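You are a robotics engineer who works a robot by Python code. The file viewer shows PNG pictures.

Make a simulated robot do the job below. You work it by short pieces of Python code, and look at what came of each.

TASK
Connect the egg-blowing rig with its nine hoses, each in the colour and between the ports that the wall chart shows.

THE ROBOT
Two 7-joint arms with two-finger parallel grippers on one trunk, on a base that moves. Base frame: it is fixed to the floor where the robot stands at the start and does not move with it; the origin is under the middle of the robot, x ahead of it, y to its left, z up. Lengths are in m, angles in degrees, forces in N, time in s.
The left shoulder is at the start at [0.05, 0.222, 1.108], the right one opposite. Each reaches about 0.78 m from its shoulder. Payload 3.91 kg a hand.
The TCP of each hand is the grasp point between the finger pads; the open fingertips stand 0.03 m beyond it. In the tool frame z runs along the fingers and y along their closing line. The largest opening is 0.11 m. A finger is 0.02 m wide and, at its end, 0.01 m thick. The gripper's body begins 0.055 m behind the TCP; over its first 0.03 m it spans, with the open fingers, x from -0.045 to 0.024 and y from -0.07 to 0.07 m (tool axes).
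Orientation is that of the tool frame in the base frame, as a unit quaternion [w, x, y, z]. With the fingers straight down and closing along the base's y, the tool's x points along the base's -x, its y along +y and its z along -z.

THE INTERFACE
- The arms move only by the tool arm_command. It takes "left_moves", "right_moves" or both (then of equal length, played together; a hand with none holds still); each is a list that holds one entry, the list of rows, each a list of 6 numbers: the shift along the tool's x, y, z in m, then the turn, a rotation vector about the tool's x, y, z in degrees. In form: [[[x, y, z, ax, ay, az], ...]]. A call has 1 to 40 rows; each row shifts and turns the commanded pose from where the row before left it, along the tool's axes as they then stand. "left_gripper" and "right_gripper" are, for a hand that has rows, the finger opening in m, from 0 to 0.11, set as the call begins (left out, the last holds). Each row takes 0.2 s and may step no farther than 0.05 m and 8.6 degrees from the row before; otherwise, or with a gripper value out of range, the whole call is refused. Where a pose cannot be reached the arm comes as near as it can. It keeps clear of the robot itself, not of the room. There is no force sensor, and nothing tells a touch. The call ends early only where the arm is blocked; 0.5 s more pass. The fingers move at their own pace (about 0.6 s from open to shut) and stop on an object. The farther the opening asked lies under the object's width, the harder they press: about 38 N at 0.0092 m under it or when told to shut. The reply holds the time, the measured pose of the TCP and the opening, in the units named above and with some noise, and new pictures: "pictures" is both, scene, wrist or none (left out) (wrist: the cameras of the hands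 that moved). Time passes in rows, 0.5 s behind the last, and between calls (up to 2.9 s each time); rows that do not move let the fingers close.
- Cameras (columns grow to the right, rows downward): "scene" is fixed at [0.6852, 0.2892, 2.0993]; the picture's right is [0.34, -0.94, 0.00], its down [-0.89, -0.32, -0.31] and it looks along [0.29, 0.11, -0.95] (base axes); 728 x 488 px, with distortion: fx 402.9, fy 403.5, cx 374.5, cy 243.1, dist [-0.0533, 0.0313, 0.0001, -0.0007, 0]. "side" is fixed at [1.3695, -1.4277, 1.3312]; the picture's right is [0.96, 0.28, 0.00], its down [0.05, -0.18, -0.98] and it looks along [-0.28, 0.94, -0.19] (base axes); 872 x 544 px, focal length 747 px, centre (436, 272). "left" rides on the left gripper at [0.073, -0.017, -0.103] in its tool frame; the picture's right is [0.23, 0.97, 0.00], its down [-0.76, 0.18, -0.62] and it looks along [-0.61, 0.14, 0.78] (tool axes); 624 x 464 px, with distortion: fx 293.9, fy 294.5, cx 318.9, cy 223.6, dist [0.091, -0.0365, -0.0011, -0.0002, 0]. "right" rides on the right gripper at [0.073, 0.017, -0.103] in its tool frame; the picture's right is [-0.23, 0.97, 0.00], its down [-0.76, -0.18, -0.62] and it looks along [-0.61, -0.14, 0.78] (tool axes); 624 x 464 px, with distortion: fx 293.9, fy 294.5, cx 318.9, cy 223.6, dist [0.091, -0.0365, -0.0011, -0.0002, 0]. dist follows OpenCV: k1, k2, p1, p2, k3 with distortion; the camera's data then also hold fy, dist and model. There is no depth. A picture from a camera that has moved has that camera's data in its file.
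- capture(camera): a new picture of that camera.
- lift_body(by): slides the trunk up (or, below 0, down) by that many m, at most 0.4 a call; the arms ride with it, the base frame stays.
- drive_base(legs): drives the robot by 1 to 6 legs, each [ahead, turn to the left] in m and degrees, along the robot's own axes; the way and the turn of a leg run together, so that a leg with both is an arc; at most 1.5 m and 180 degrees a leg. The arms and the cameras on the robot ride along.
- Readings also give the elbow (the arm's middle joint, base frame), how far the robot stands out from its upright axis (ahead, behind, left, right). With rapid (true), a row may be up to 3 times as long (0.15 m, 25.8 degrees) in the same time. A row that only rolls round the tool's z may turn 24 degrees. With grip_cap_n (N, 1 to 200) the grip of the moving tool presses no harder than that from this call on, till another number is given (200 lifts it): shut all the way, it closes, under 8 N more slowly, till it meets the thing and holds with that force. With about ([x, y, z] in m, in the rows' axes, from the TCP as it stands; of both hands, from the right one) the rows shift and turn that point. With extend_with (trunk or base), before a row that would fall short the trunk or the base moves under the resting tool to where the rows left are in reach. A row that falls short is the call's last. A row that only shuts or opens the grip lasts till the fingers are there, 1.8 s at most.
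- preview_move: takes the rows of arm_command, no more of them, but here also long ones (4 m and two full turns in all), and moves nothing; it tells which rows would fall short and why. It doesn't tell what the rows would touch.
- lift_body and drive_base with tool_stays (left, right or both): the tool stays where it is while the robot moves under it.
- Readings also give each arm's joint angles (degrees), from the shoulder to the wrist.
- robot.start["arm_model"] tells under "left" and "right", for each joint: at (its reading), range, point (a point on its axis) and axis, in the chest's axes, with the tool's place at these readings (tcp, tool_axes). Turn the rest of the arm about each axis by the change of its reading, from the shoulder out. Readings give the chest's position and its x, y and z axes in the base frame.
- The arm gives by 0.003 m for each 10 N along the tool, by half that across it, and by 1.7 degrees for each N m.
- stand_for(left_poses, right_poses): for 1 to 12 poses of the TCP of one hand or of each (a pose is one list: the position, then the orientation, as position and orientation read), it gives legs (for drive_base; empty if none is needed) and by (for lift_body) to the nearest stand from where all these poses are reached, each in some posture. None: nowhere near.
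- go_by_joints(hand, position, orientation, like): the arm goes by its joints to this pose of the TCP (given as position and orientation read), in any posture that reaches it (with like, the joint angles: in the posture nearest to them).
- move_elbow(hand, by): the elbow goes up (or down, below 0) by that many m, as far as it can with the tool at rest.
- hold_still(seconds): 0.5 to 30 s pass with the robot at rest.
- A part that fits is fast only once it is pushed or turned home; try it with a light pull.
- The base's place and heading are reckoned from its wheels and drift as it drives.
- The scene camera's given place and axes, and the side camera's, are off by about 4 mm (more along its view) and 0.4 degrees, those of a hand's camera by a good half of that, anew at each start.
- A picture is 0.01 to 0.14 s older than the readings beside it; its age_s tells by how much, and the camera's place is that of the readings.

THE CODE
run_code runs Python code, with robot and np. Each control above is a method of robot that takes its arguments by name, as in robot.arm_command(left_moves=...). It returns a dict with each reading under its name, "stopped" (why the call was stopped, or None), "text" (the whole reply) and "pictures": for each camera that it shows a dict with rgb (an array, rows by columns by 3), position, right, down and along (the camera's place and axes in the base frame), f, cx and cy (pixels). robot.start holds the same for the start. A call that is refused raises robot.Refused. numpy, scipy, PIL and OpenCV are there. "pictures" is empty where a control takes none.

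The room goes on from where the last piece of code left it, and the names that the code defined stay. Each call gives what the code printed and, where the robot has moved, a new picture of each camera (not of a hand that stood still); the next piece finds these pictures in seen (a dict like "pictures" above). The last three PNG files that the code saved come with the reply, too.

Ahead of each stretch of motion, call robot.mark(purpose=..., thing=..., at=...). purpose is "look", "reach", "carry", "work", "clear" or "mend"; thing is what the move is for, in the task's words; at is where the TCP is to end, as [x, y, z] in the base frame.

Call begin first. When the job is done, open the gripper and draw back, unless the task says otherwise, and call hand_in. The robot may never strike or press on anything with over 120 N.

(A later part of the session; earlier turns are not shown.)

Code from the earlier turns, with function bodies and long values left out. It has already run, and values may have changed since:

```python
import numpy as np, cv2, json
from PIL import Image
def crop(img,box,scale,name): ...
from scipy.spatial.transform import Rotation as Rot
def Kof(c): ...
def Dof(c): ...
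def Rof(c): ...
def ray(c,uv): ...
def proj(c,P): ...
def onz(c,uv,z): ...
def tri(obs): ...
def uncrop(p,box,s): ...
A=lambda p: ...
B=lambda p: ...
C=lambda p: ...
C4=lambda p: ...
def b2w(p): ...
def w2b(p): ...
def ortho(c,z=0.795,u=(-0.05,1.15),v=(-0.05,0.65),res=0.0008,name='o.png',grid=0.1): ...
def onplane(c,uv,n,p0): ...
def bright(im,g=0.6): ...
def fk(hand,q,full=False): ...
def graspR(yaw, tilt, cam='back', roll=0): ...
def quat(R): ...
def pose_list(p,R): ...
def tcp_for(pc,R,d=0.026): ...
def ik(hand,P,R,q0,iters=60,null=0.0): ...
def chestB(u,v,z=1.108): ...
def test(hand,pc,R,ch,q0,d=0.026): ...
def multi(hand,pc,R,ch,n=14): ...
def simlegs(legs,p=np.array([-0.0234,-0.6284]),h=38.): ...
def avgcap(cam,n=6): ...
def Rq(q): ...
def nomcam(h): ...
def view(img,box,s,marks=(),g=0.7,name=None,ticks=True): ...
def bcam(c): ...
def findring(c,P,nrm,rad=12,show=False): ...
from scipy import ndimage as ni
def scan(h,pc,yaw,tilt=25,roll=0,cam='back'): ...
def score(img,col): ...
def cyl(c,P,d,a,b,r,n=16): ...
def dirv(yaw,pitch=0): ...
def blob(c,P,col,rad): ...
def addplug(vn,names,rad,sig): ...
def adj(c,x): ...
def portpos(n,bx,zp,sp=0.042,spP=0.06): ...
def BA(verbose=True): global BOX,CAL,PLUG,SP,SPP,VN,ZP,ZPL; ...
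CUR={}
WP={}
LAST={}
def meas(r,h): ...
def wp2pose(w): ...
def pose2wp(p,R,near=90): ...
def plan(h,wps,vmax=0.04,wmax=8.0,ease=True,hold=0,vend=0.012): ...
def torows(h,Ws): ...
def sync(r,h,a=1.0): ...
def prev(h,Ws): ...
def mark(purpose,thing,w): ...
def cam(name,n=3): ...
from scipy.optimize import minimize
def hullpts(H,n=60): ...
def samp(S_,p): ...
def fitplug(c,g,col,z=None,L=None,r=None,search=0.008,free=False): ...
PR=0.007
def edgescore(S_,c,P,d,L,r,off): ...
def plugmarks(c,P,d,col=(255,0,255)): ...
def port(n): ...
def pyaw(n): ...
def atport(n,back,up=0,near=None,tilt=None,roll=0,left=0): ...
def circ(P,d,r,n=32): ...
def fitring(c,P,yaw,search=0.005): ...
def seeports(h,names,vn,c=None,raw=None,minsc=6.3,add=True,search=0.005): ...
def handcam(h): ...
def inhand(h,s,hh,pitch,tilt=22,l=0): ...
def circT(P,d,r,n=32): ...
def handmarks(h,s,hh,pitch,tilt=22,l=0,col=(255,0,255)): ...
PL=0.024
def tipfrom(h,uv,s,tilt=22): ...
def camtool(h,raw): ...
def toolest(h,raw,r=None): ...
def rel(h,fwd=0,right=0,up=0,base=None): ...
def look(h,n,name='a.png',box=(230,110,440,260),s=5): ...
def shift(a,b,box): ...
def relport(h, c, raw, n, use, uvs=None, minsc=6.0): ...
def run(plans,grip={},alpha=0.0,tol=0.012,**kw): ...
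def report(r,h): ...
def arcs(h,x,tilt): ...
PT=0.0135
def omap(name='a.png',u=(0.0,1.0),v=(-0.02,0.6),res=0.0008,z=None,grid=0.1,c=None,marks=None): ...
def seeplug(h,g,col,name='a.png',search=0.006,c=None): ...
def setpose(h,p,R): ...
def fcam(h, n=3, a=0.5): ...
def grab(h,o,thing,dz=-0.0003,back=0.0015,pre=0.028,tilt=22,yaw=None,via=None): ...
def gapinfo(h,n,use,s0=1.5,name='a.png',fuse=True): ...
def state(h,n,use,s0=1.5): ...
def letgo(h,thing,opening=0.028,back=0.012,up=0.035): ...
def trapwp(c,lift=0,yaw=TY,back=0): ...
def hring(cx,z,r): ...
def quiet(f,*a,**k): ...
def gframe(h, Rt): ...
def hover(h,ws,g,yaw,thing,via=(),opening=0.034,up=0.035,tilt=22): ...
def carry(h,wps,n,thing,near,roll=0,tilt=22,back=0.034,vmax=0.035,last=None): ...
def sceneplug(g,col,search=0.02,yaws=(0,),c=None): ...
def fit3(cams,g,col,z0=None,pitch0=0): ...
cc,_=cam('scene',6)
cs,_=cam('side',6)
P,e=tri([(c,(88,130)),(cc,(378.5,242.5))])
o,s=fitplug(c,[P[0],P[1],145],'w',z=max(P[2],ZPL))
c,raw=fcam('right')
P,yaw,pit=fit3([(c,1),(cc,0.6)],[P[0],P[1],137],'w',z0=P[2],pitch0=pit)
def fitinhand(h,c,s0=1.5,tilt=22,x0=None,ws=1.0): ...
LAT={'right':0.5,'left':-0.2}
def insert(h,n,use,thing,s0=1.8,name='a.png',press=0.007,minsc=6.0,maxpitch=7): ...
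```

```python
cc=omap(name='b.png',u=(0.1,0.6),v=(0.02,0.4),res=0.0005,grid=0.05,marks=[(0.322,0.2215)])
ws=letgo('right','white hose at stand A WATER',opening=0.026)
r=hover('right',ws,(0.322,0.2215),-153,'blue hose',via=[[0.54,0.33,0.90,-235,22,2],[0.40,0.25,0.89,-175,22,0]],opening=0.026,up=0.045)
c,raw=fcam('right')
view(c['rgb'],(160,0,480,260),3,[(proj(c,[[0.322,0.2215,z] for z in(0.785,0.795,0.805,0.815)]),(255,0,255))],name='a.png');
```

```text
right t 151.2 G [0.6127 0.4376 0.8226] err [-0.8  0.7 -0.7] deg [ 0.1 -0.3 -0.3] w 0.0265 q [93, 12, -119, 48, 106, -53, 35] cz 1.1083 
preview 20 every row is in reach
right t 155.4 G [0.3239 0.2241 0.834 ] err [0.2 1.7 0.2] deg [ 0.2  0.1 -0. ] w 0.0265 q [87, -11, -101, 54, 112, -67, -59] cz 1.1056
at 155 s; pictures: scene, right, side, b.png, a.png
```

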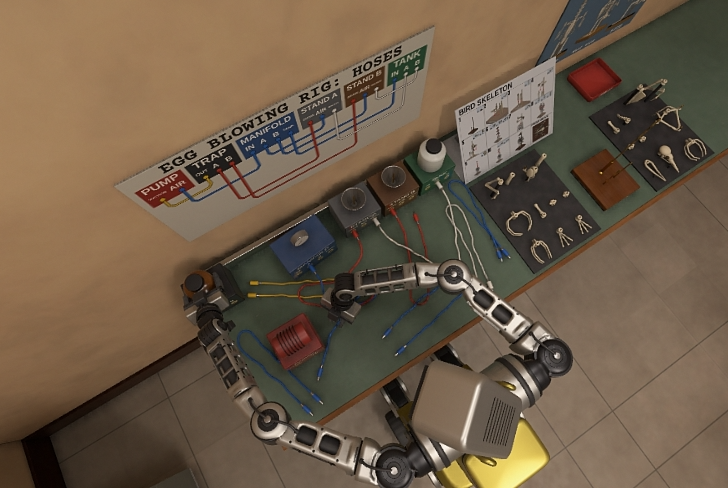

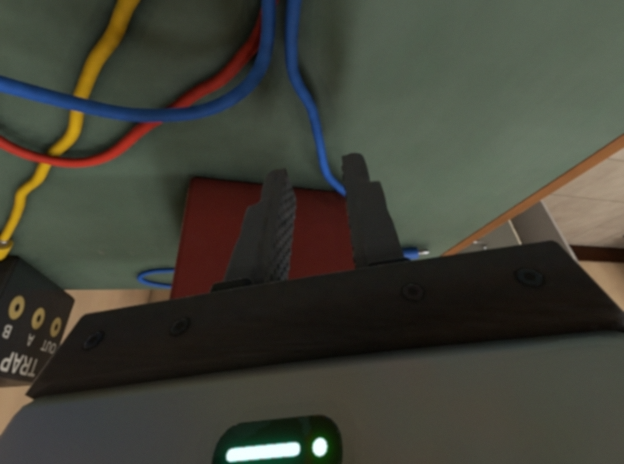

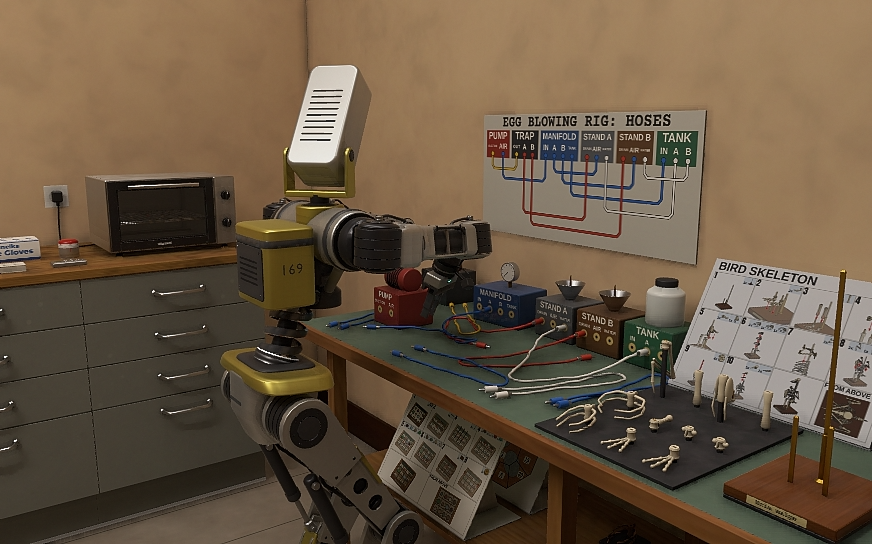

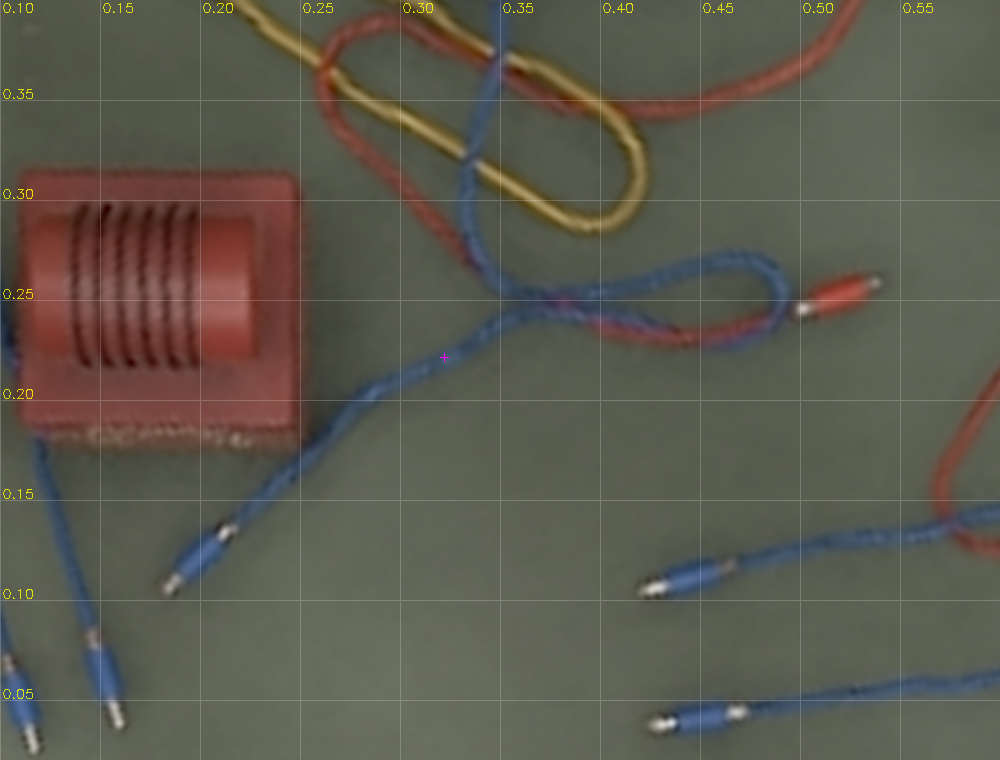

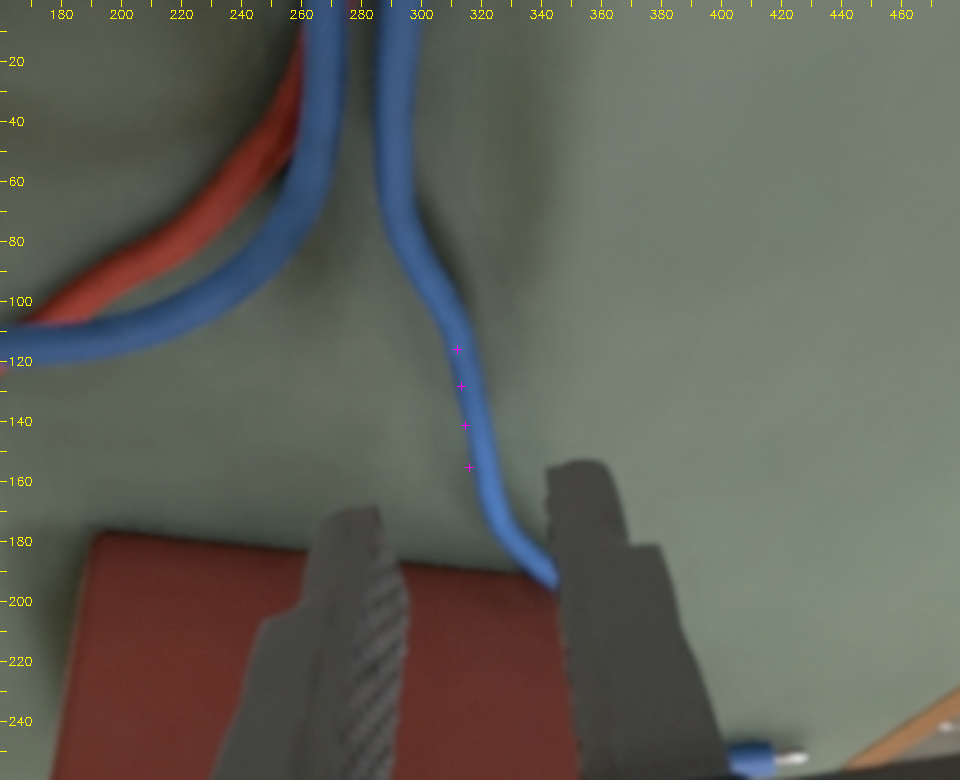

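```python
wps=[[0.324,0.221,0.80,-153,18,0],[0.325,0.219,0.7878,-150,16,0],[0.334,0.19,0.7876,-130,16,0],[0.328,0.135,0.7876,-116,17,0],[0.315,0.095,0.7878,-111,18,0]]
Ws=plan('right',wps,vmax=0.016,vend=0.008,hold=1)
assert prev('right',Ws)
mark('reach','blue hose',[0.30,0.05,ZPL,-110,22,0])
r=run({'right':Ws})
c,raw=cam('right')
view(c['rgb'],(220,80,420,260),4,name='a.png');
omap(name='b.png',u=(0.1,0.65),v=(-0.02,0.45),res=0.0006,grid=0.05);
```

```text
preview 13 every row is in reach
right t 158.4 G [0.3155 0.0946 0.7887] err [ 0.5 -0.3  0.9] deg [-0.1 -0.1  0.2] w 0.0258 q [83, -16, -106, 67, 108, -71, -81] cz 1.1079
at 158 s; pictures: scene, right, side, a.png, b.png
```

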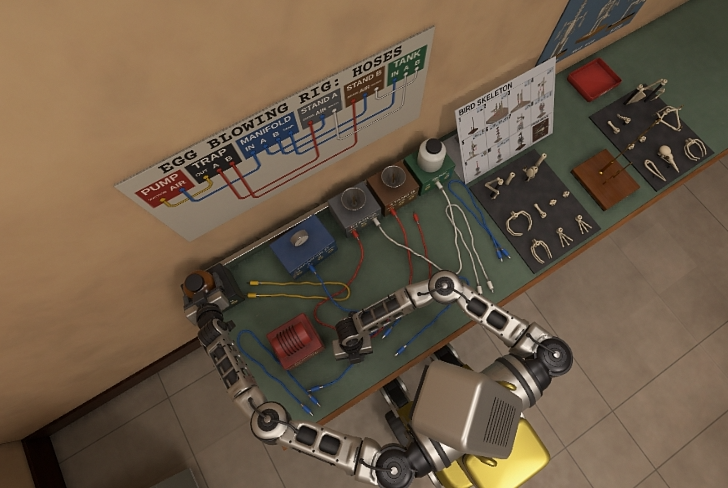

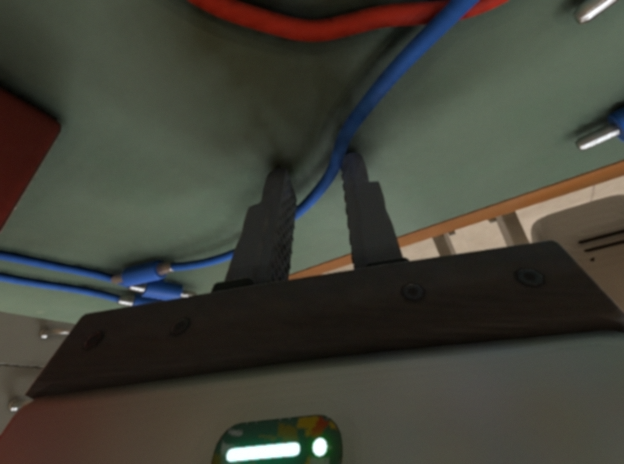

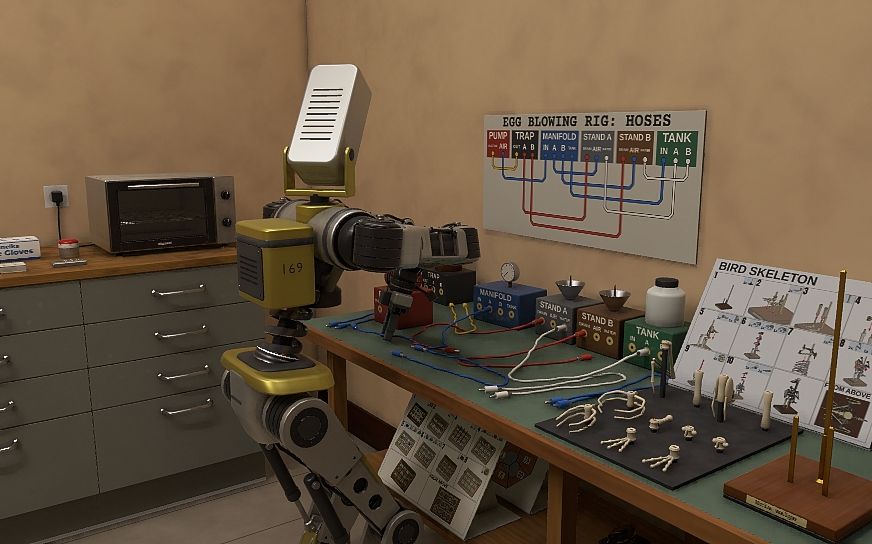

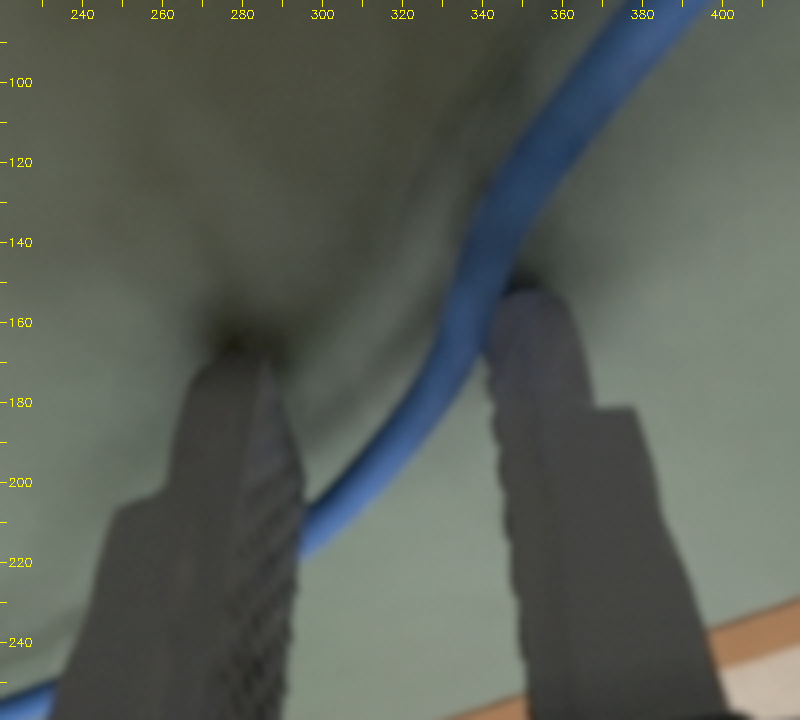

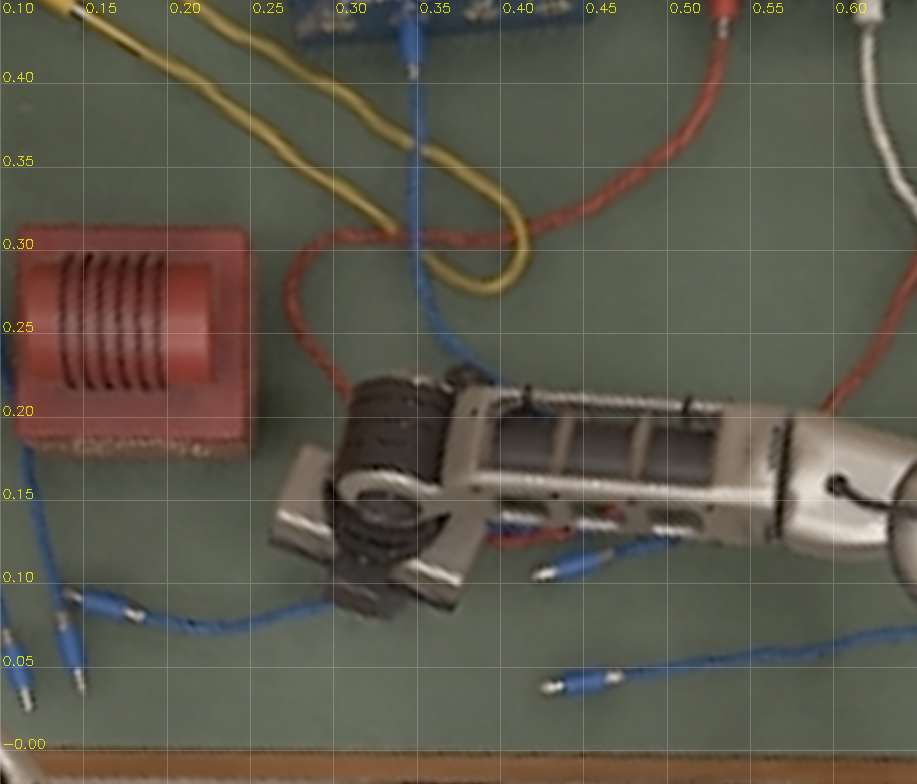

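```python
w=[0.372,0.098,0.7885,-163,20,0];mark('work','draw the blue hose end into the open',w)
run({'right':plan('right',[[0.315,0.093,0.788,-150,19,0]],vend=0.01)},{'right':0.012})
run({'right':[WP['right']]},{'right':0.002})
r=run({'right':plan('right',[w],vmax=0.016,vend=0.008)})
r=run({'right':[WP['right']]*2},{'right':0.03})
cam('scene',2)
cc=omap(name='b.png',u=(0.1,0.65),v=(-0.02,0.45),res=0.0006,grid=0.05);
```

```text
right t 159.8 G [0.3156 0.0922 0.7871] err [ 0.6 -0.6 -1. ] deg [-0.3 -0.  -0.1] w 0.0119 q [87, -10, -110, 83, 101, -54, -33] cz 1.1099 
right t 160.6 G [0.3165 0.0924 0.7881] err [ 1.7 -0.5  0. ] deg [-0.2  0.4 -0. ] w 0.0045 q [87, -9, -110, 83, 101, -53, -33] cz 1.1099 
right t 162.0 G [0.3719 0.0983 0.7891] err [-0.   0.2  0.6] deg [0.2 0.2 0. ] w 0.0045 q [94, 1, -115, 99, 95, -45, -14] cz 1.1032 
right t 162.8 G [0.3714 0.0967 0.7882] err [-0.7 -1.3 -0.3] deg [ 0.1 -0.1 -0.1] w 0.0305 q [94, 1, -115, 99, 95, -45, -14] cz 1.1032
at 163 s; pictures: scene, right, side, b.png
```

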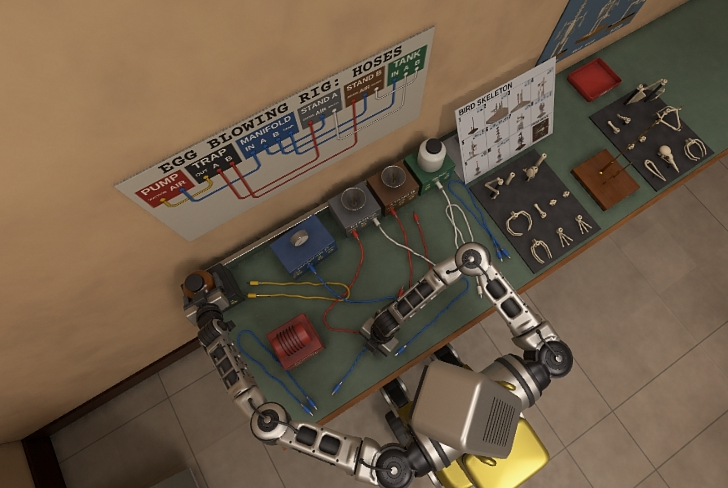

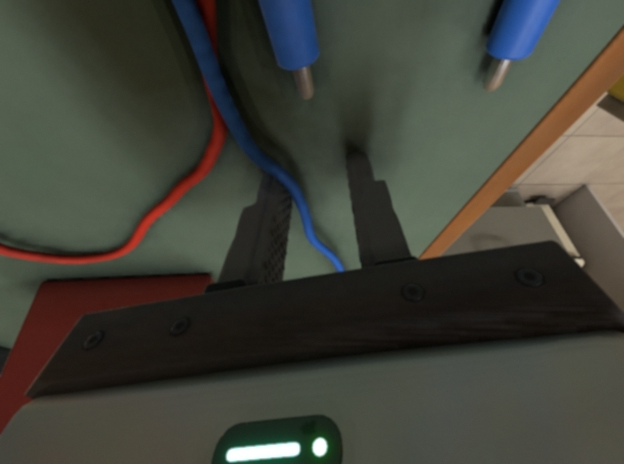

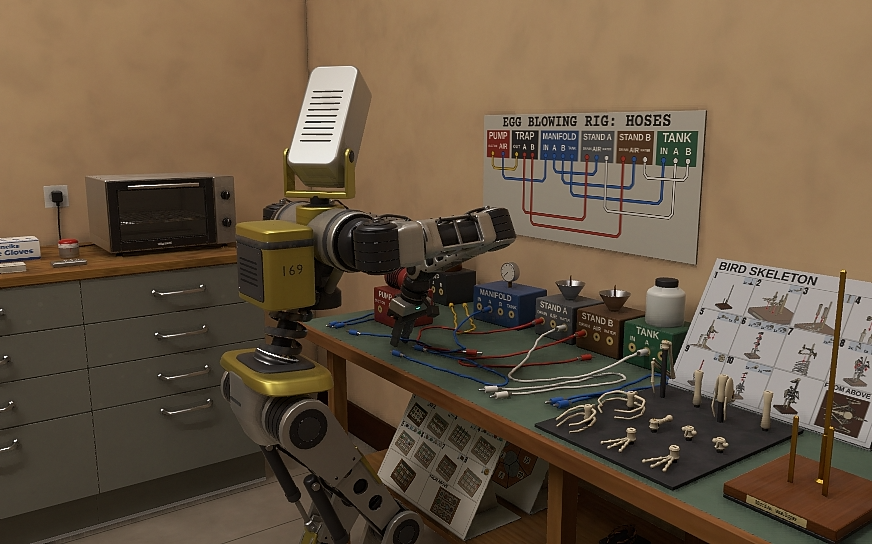

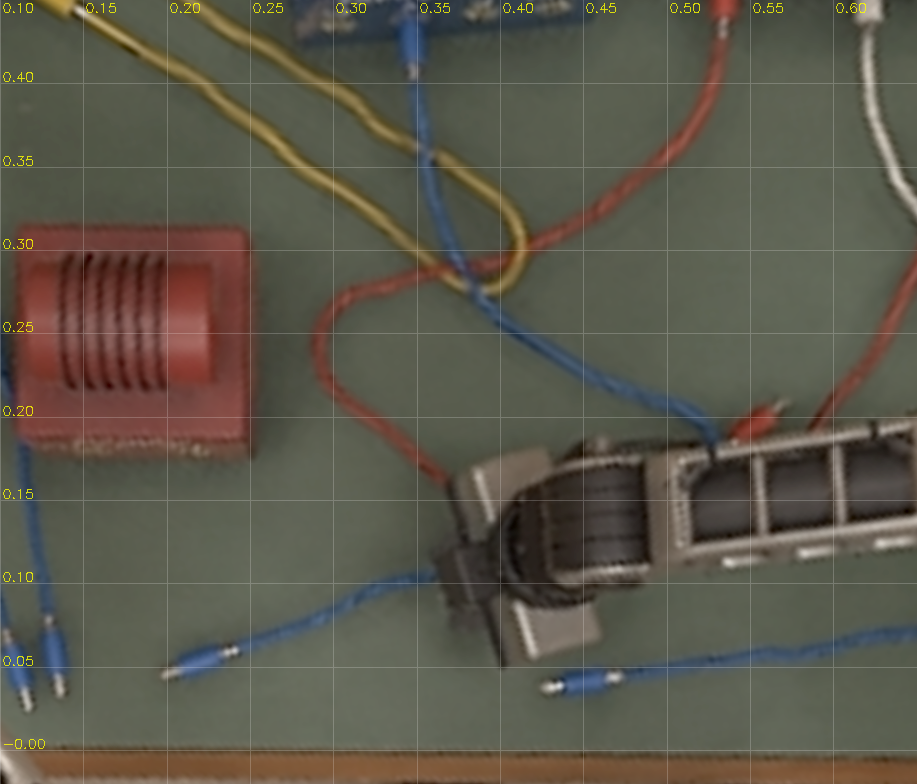

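```python
mark('reach','blue hose',[0.22,0.053,ZPL,-160,22,0])
r=run({'right':plan('right',[[0.365,0.10,0.815,-163,21,0],[0.33,0.09,0.84,-162,22,0]],vend=0.015)})
cam('scene',2);cc,_=cam('scene',4)
g=sceneplug((0.22,0.058,200),'b',search=0.024,yaws=(-12,0,12),c=cc)
omap(name='b.png',u=(0.1,0.65),v=(-0.02,0.45),res=0.0006,grid=0.05,c=cc,marks=[g]);
```

```text
right t 164.1 G [0.3301 0.0889 0.8405] err [ 0.1 -1.2  0.5] deg [ 0.  -0.1 -0.2] w 0.0305 q [97, -3, -108, 96, 102, -50, -15] cz 1.1026 
scene plug [  0.2241   0.0568 212.7196] 5.5
at 164 s; pictures: scene, right, side, b.png
```

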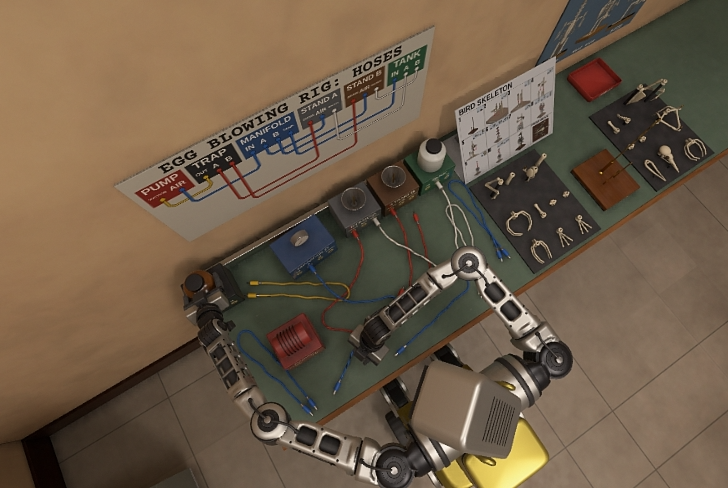

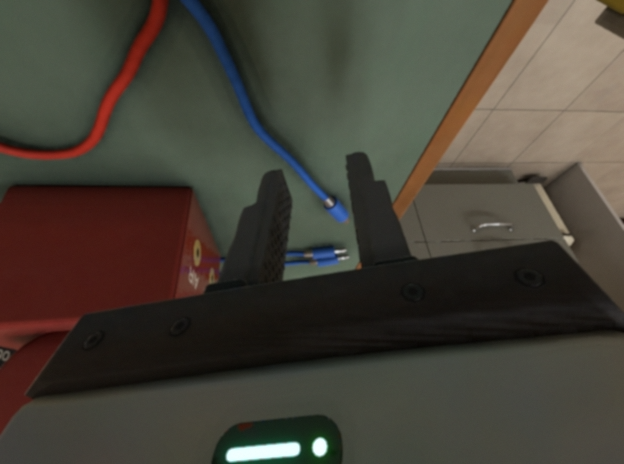

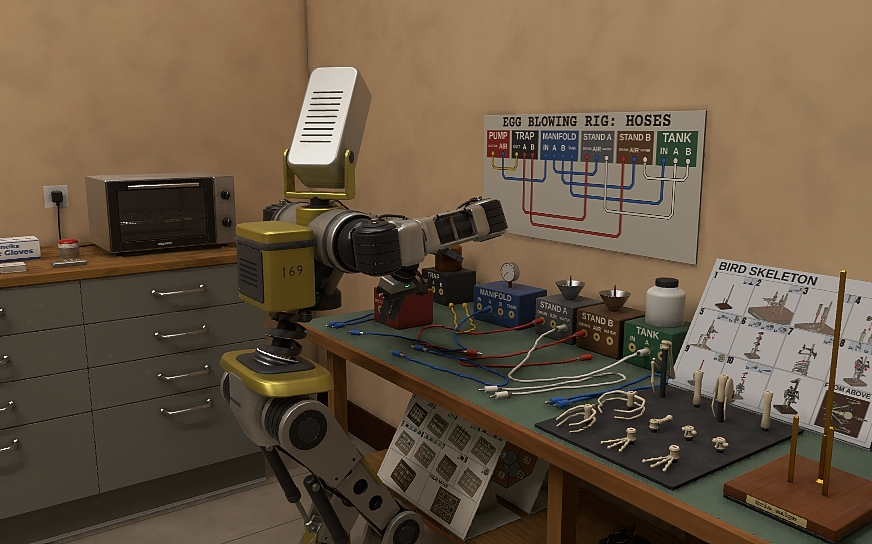

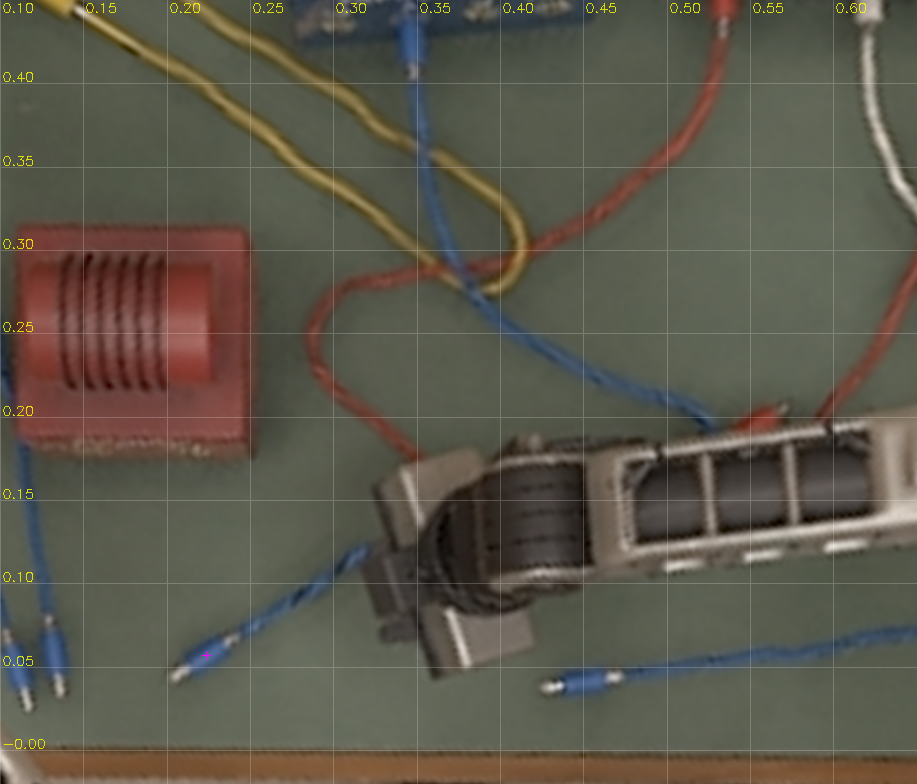

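```python
r=hover('right',[],g,g[2]-360,'blue hose',opening=0.03)
c,raw=fcam('right');o=seeplug('right',g,'b',c=c,name='b.png')
assert np.linalg.norm(o[:2]-g[:2])<0.006
r=grab('right',o,'blue hose',pre=0.026)
mark('carry','blue hose to stand A AIR',atport('A2',0.015,0.002,-270))
Ws=plan('right',[[0.232,0.06,0.84,-150,22,0],[0.29,0.11,0.98,-180,22,0],[0.37,0.20,1.07,-225,24,0],[0.43,0.28,1.06,-255,26,0]],vmax=0.035,hold=1)
assert prev('right',Ws)
r=run({'right':Ws})
cs,_=cam('side',2);cs,_=cam('side',4);view(cs['rgb'],(400,210,560,375),6,name='a.png');
```

```text
preview 7 every row is in reach
right t 165.7 G [0.2259 0.0581 0.8236] err [ 0.1  0.4 -0.2] deg [-0.1  0.   0.2] w 0.0305 q [85, -24, -102, 69, 102, -61, -35] cz 1.1079 
plug [  0.222    0.0576 212.8399] moved [-2.1  0.8] score 6.6
right t 166.6 G [0.2235 0.0568 0.7873] err [ 0.2 -1.5 -1.2] deg [-0.2 -0.1  0.1] w 0.0264 q [73, -24, -96, 66, 88, -66, -36] cz 1.104 
right t 167.1 G [0.2239 0.0571 0.7874] err [ 0.6 -1.2 -1.1] deg [-0.3 -0.2 -0. ] w 0.0126 q [73, -24, -96, 66, 88, -66, -36] cz 1.104 
preview 19 every row is in reach
right t 171.3 G [0.4299 0.2797 1.0592] err [-0.2 -0.2 -0.7] deg [-0.2 -0.3 -0.2] w 0.0126 q [106, 6, -81, 82, 82, -90, 61] cz 1.1034
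at 171 s; pictures: scene, right, side, b.png, a.png
```

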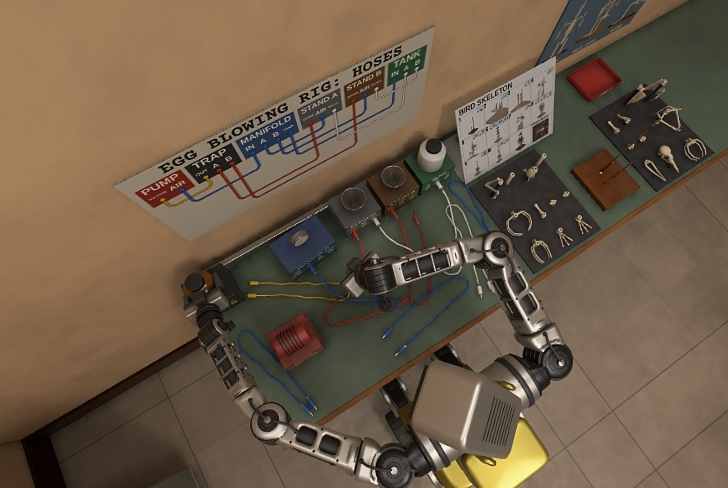

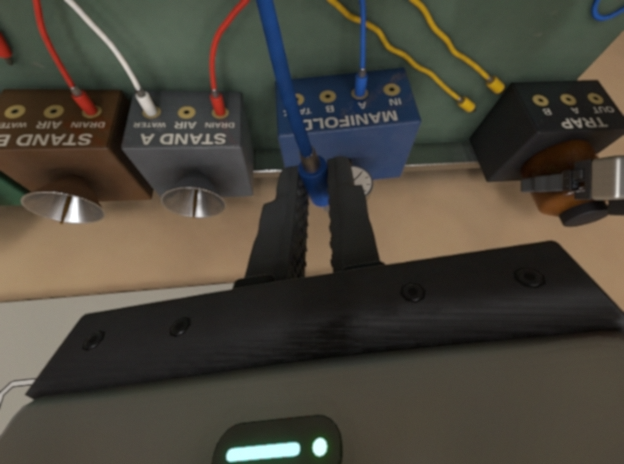

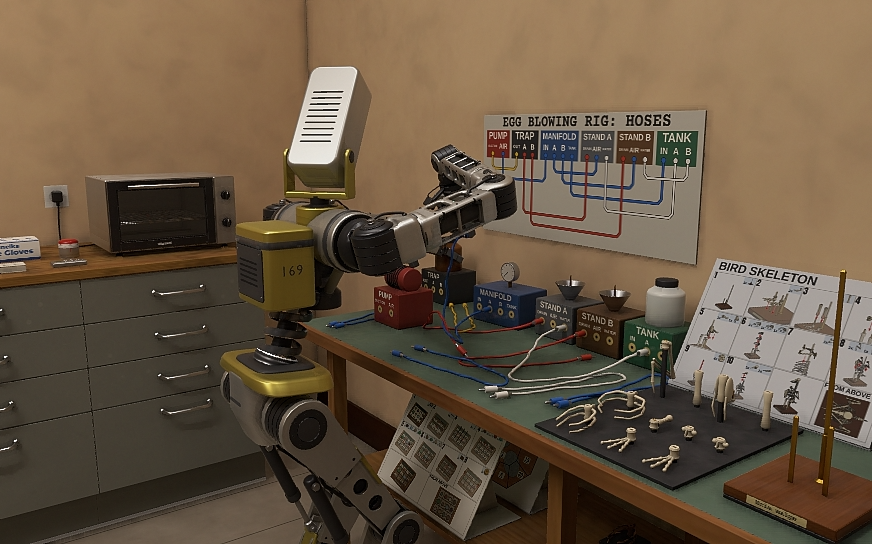

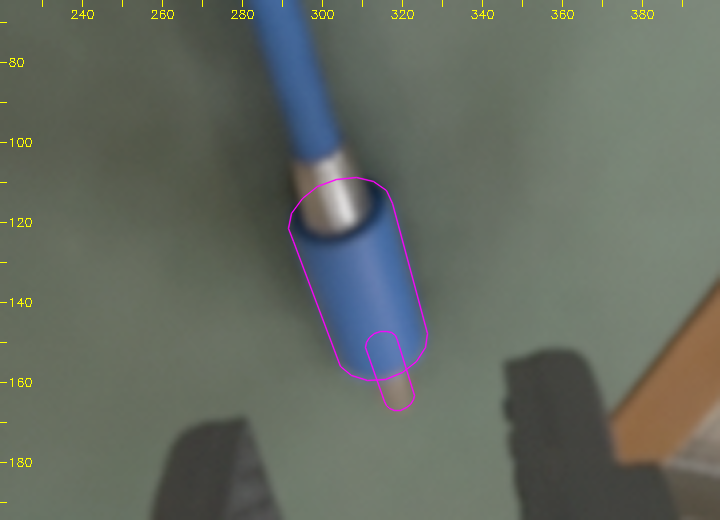

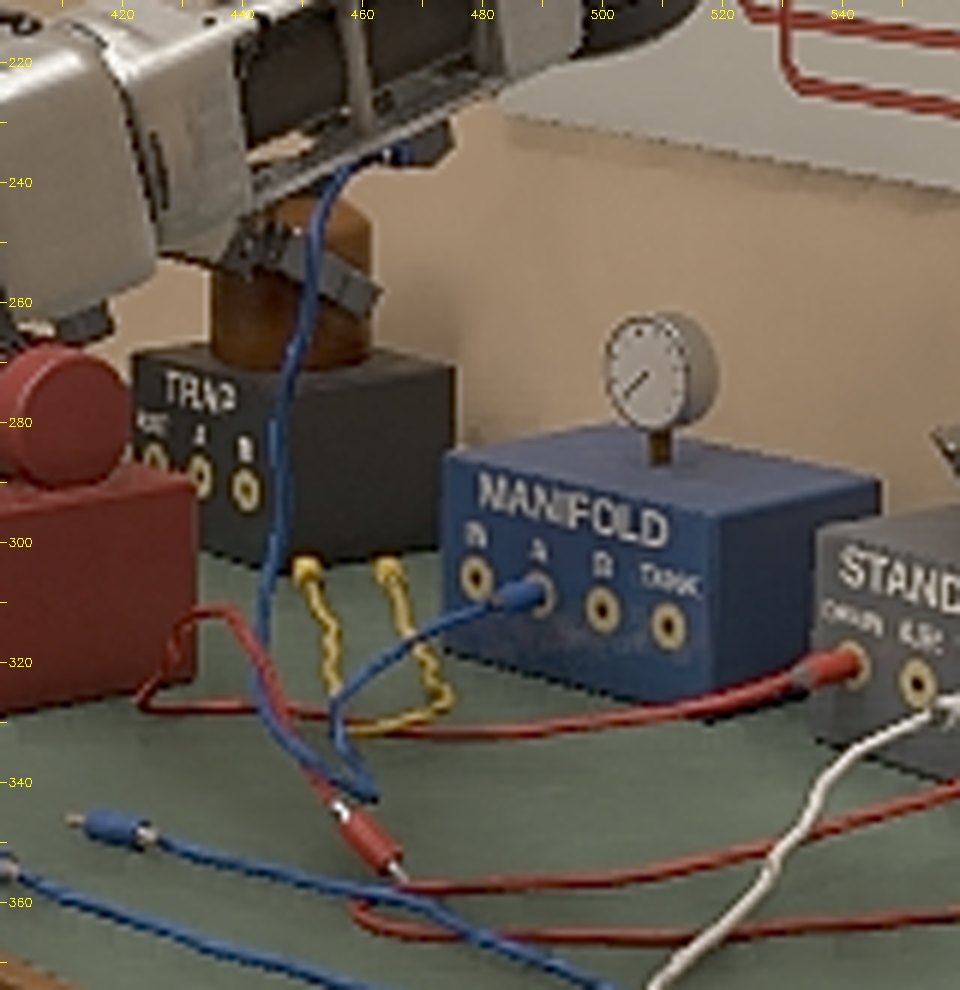

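```python
r=carry('right',[[0.41,0.34,1.04,-262,28,4],[0.48,0.385,0.95,-268,24,6]],'A2','blue hose to stand A AIR',-270,roll=6,vmax=0.03,last=[0.562,0.392,0.862,-270.7,22,6])
c,raw=cam('right');view(c['rgb'],(180,60,480,260),3,name='b.png');
omap(name='c.png',u=(0.15,0.85),v=(-0.02,0.48),res=0.0006);
```

```text
preview 16 every row is in reach
right t 174.7 G [0.5732 0.4198 0.8225] err [ 0.9 -0.  -0.5] deg [-0.1  0.2 -0.2] w 0.0126 q [82, 15, -91, 59, 73, -64, 49] cz 1.0999
at 175 s; pictures: scene, right, side, b.png, c.png
```

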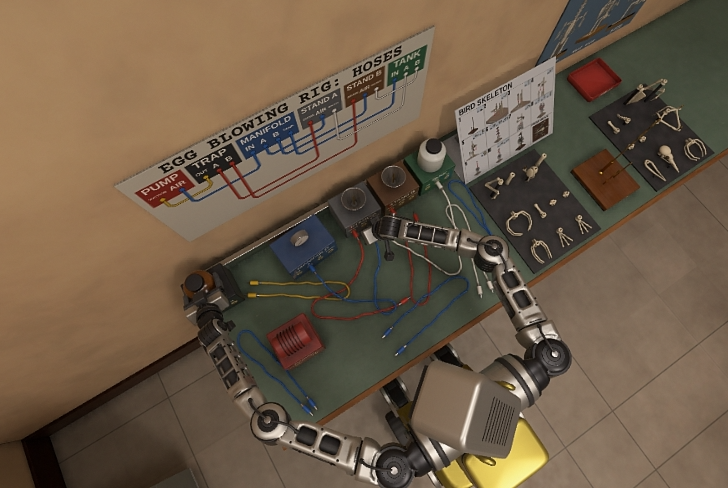

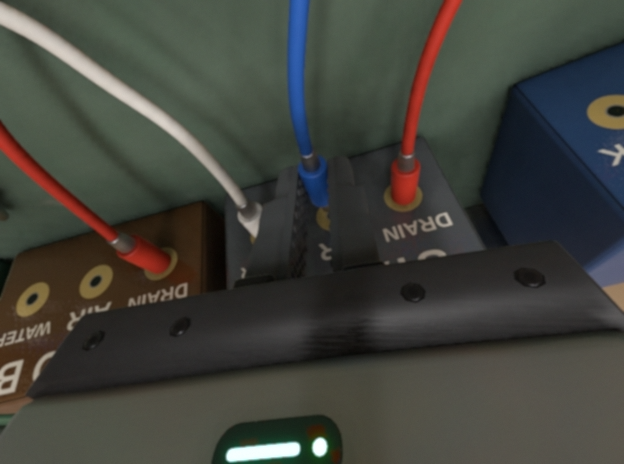

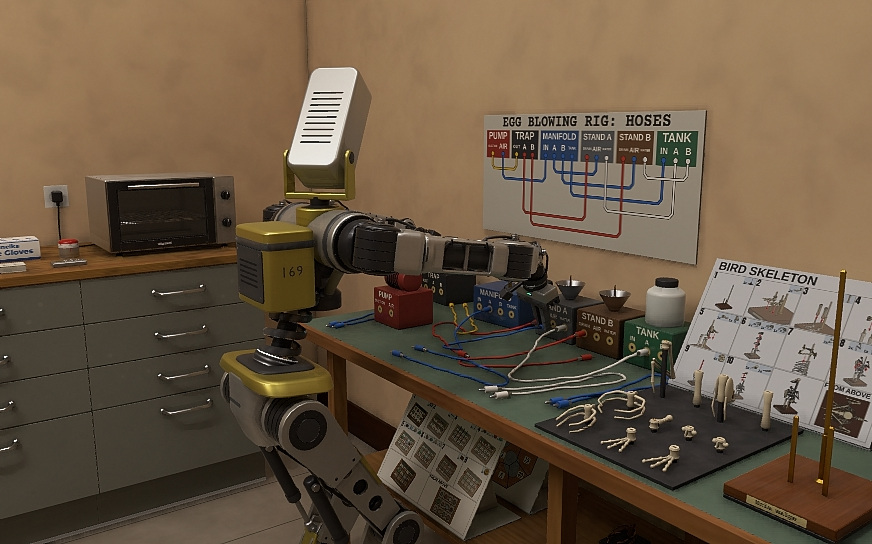

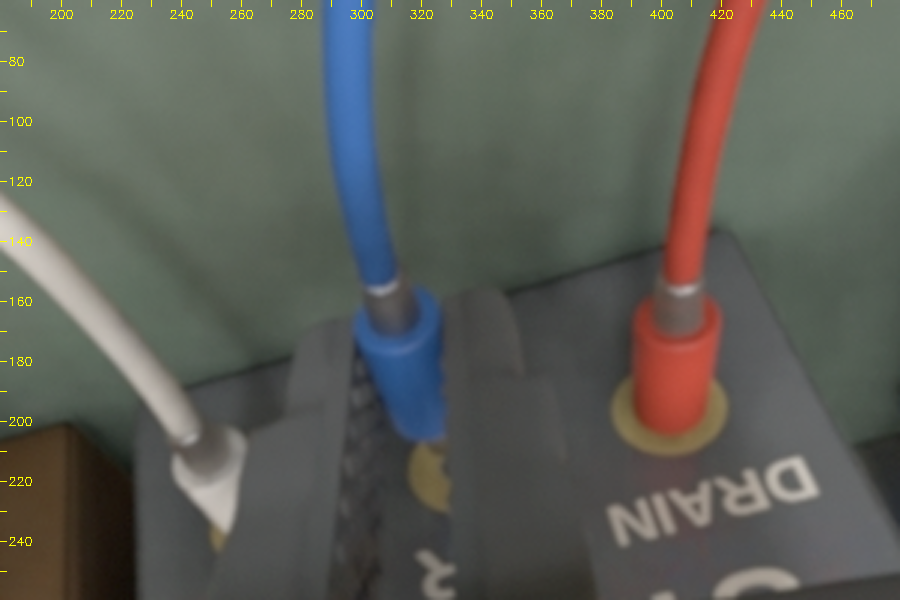

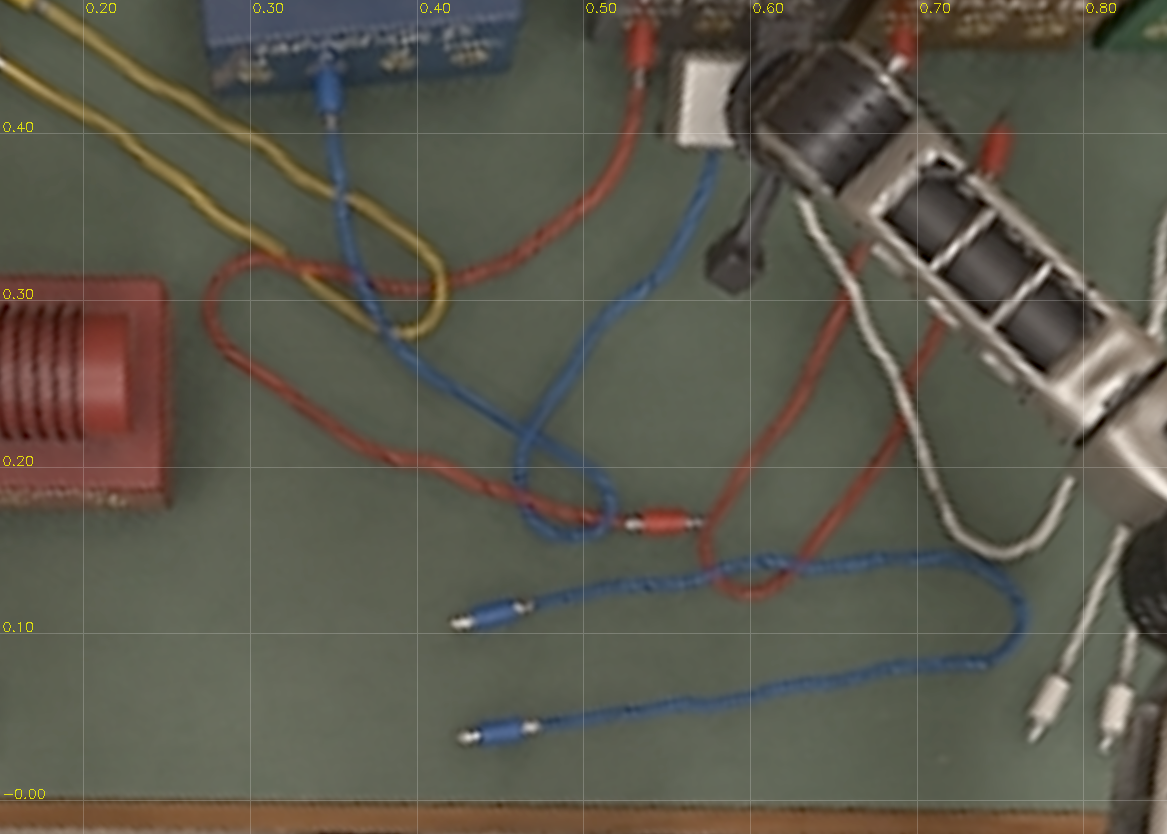

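```python
c,raw=cam('right');seeports('right',['A1','A2','B2','B3','M4'],'x',c,raw,add=False)
insert('right','A2',['A1','A2','B2','B3'],'blue hose in stand A AIR',minsc=5.8)
```

```text
A1 d mm [-2.   0.   1.6] score 8.0 
   A2 d mm [-2.7  0.   1.6] score 6.4 
   B2 d mm [-1.6  0.   0.6] score 10.7 
   B3 d mm [-0.9  0.   0.5] score 10.8 
   M4 d mm [-0.1 -0.   1.5] score 12.3 
hand [ 1.9 -0.9  1.7 -0. ] port [35.8 -2.  -1. ] gap 7.4 right -2.5 up 0.7
hand [ 1.8 -1.  -0.2 -0. ] port [32.8  1.8 -1.2] gap 4.5 right 1.3 up 0.7
   port [22.2  0.9 -3. ] shoulder gap 8.4 give 0.8
   port [15.9  1.  -2.6] shoulder gap 2.1 give 6.6
   port [15.9  0.8 -2.4] shoulder gap 2.0 give -1.6
SEATED
at 179 s; pictures: scene, right, side, a.png
```

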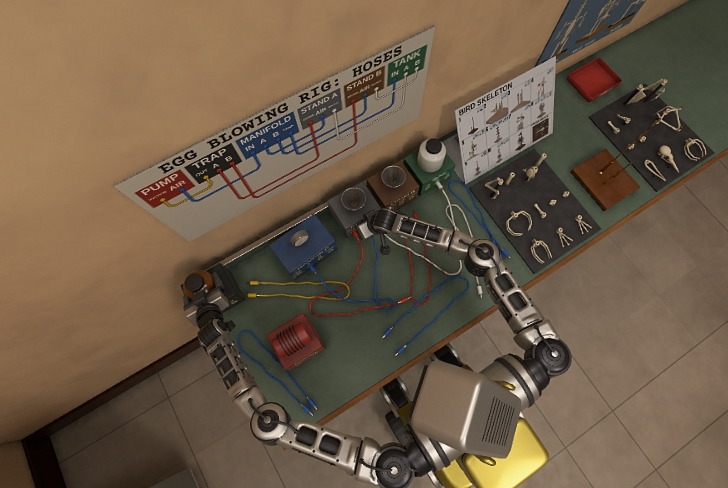

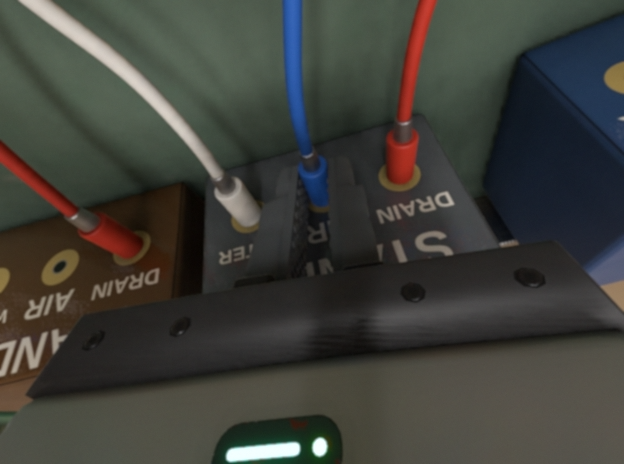

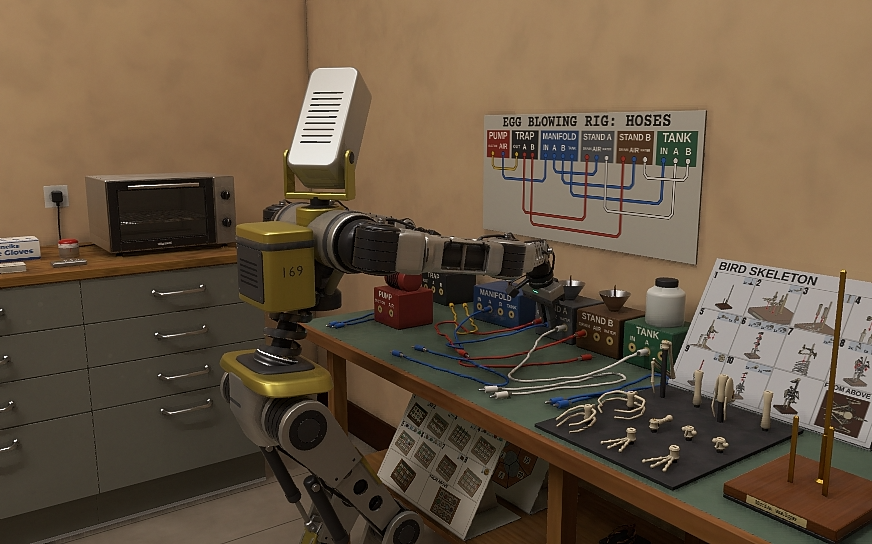

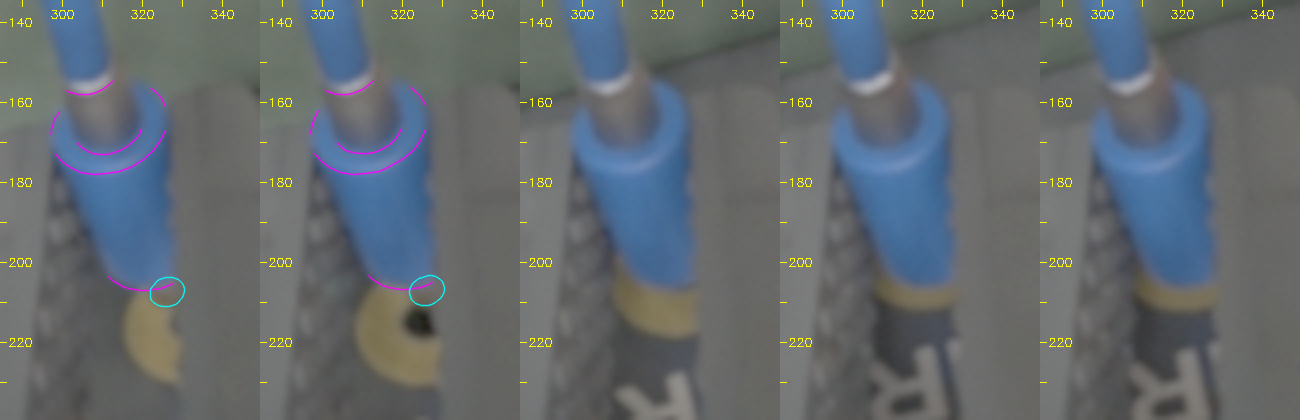

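```python
cc,_=cam('scene',4);g=sceneplug((0.748,0.388,72),'r',search=0.008,c=cc)
ws=letgo('right','blue hose at stand A AIR',opening=0.024)
r=hover('right',ws,g,72-360,'red hose',via=[[0.64,0.40,0.885,-276,22,2],[0.725,0.385,0.865,-286,22,0]],opening=0.028)
c,raw=fcam('right');o=seeplug('right',np.array([g[0],g[1],72]),'r',c=c,name='b.png')
assert np.linalg.norm(o[:2]-g[:2])<0.006
r=grab('right',o,'red hose',pre=0.026)
w=[0.85,0.21,1.03,-280,22,0];mark('carry','red hose, held clear of the place of the trap',w)
Ws=plan('right',[[0.752,0.375,0.83,-288,22,0],[0.80,0.29,0.95,-284,22,0],w],vmax=0.03,hold=1)
assert prev('right',Ws);r=run({'right':Ws})
cam('scene',2);omap(name='c.png',u=(0.25,1.0),v=(-0.02,0.48),res=0.0006,grid=0.05);
cs,_=cam('side',4);view(cs['rgb'],(430,230,660,410),5,name='a.png');
```

```text
scene plug [ 0.7482  0.3914 80.4886] 5.4
right t 179.4 G [0.5724 0.4402 0.8232] err [ 0.7  1.8 -1.3] deg [ 0.1  0.1 -0.2] w 0.0237 q [82, 10, -88, 46, 76, -65, 40] cz 1.1023 
preview 10 every row is in reach
right t 181.7 G [0.7479 0.3905 0.8237] err [ 0.3  1.1 -0.1] deg [-0.3  0.1 -0.1] w 0.0283 q [84, 36, -94, 74, 68, -69, 60] cz 1.103 
plug [ 0.746   0.3879 74.428 ] moved [-2.2 -3.5] score 7.6
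right t 182.9 G [0.7448 0.387  0.7884] err [-1.   0.6 -0.1] deg [-0.1 -0.3 -0.2] w 0.0262 q [80, 36, -95, 73, 66, -64, 59] cz 1.103 
right t 183.5 G [0.7459 0.3875 0.7895] err [0.3 0.9 0.9] deg [ 0.2  0.1 -0.2] w 0.0121 q [80, 36, -95, 73, 66, -64, 59] cz 1.103 
preview 14 every row is in reach
right t 186.5 G [0.8505 0.21   1.0295] err [ 0.4  0.1 -0.5] deg [-0.2 -0.  -0.2] w 0.0121 q [105, 76, -82, 114, 87, -95, 47] cz 1.1033
at 187 s; pictures: scene, right, side, b.png, c.png, a.png
```

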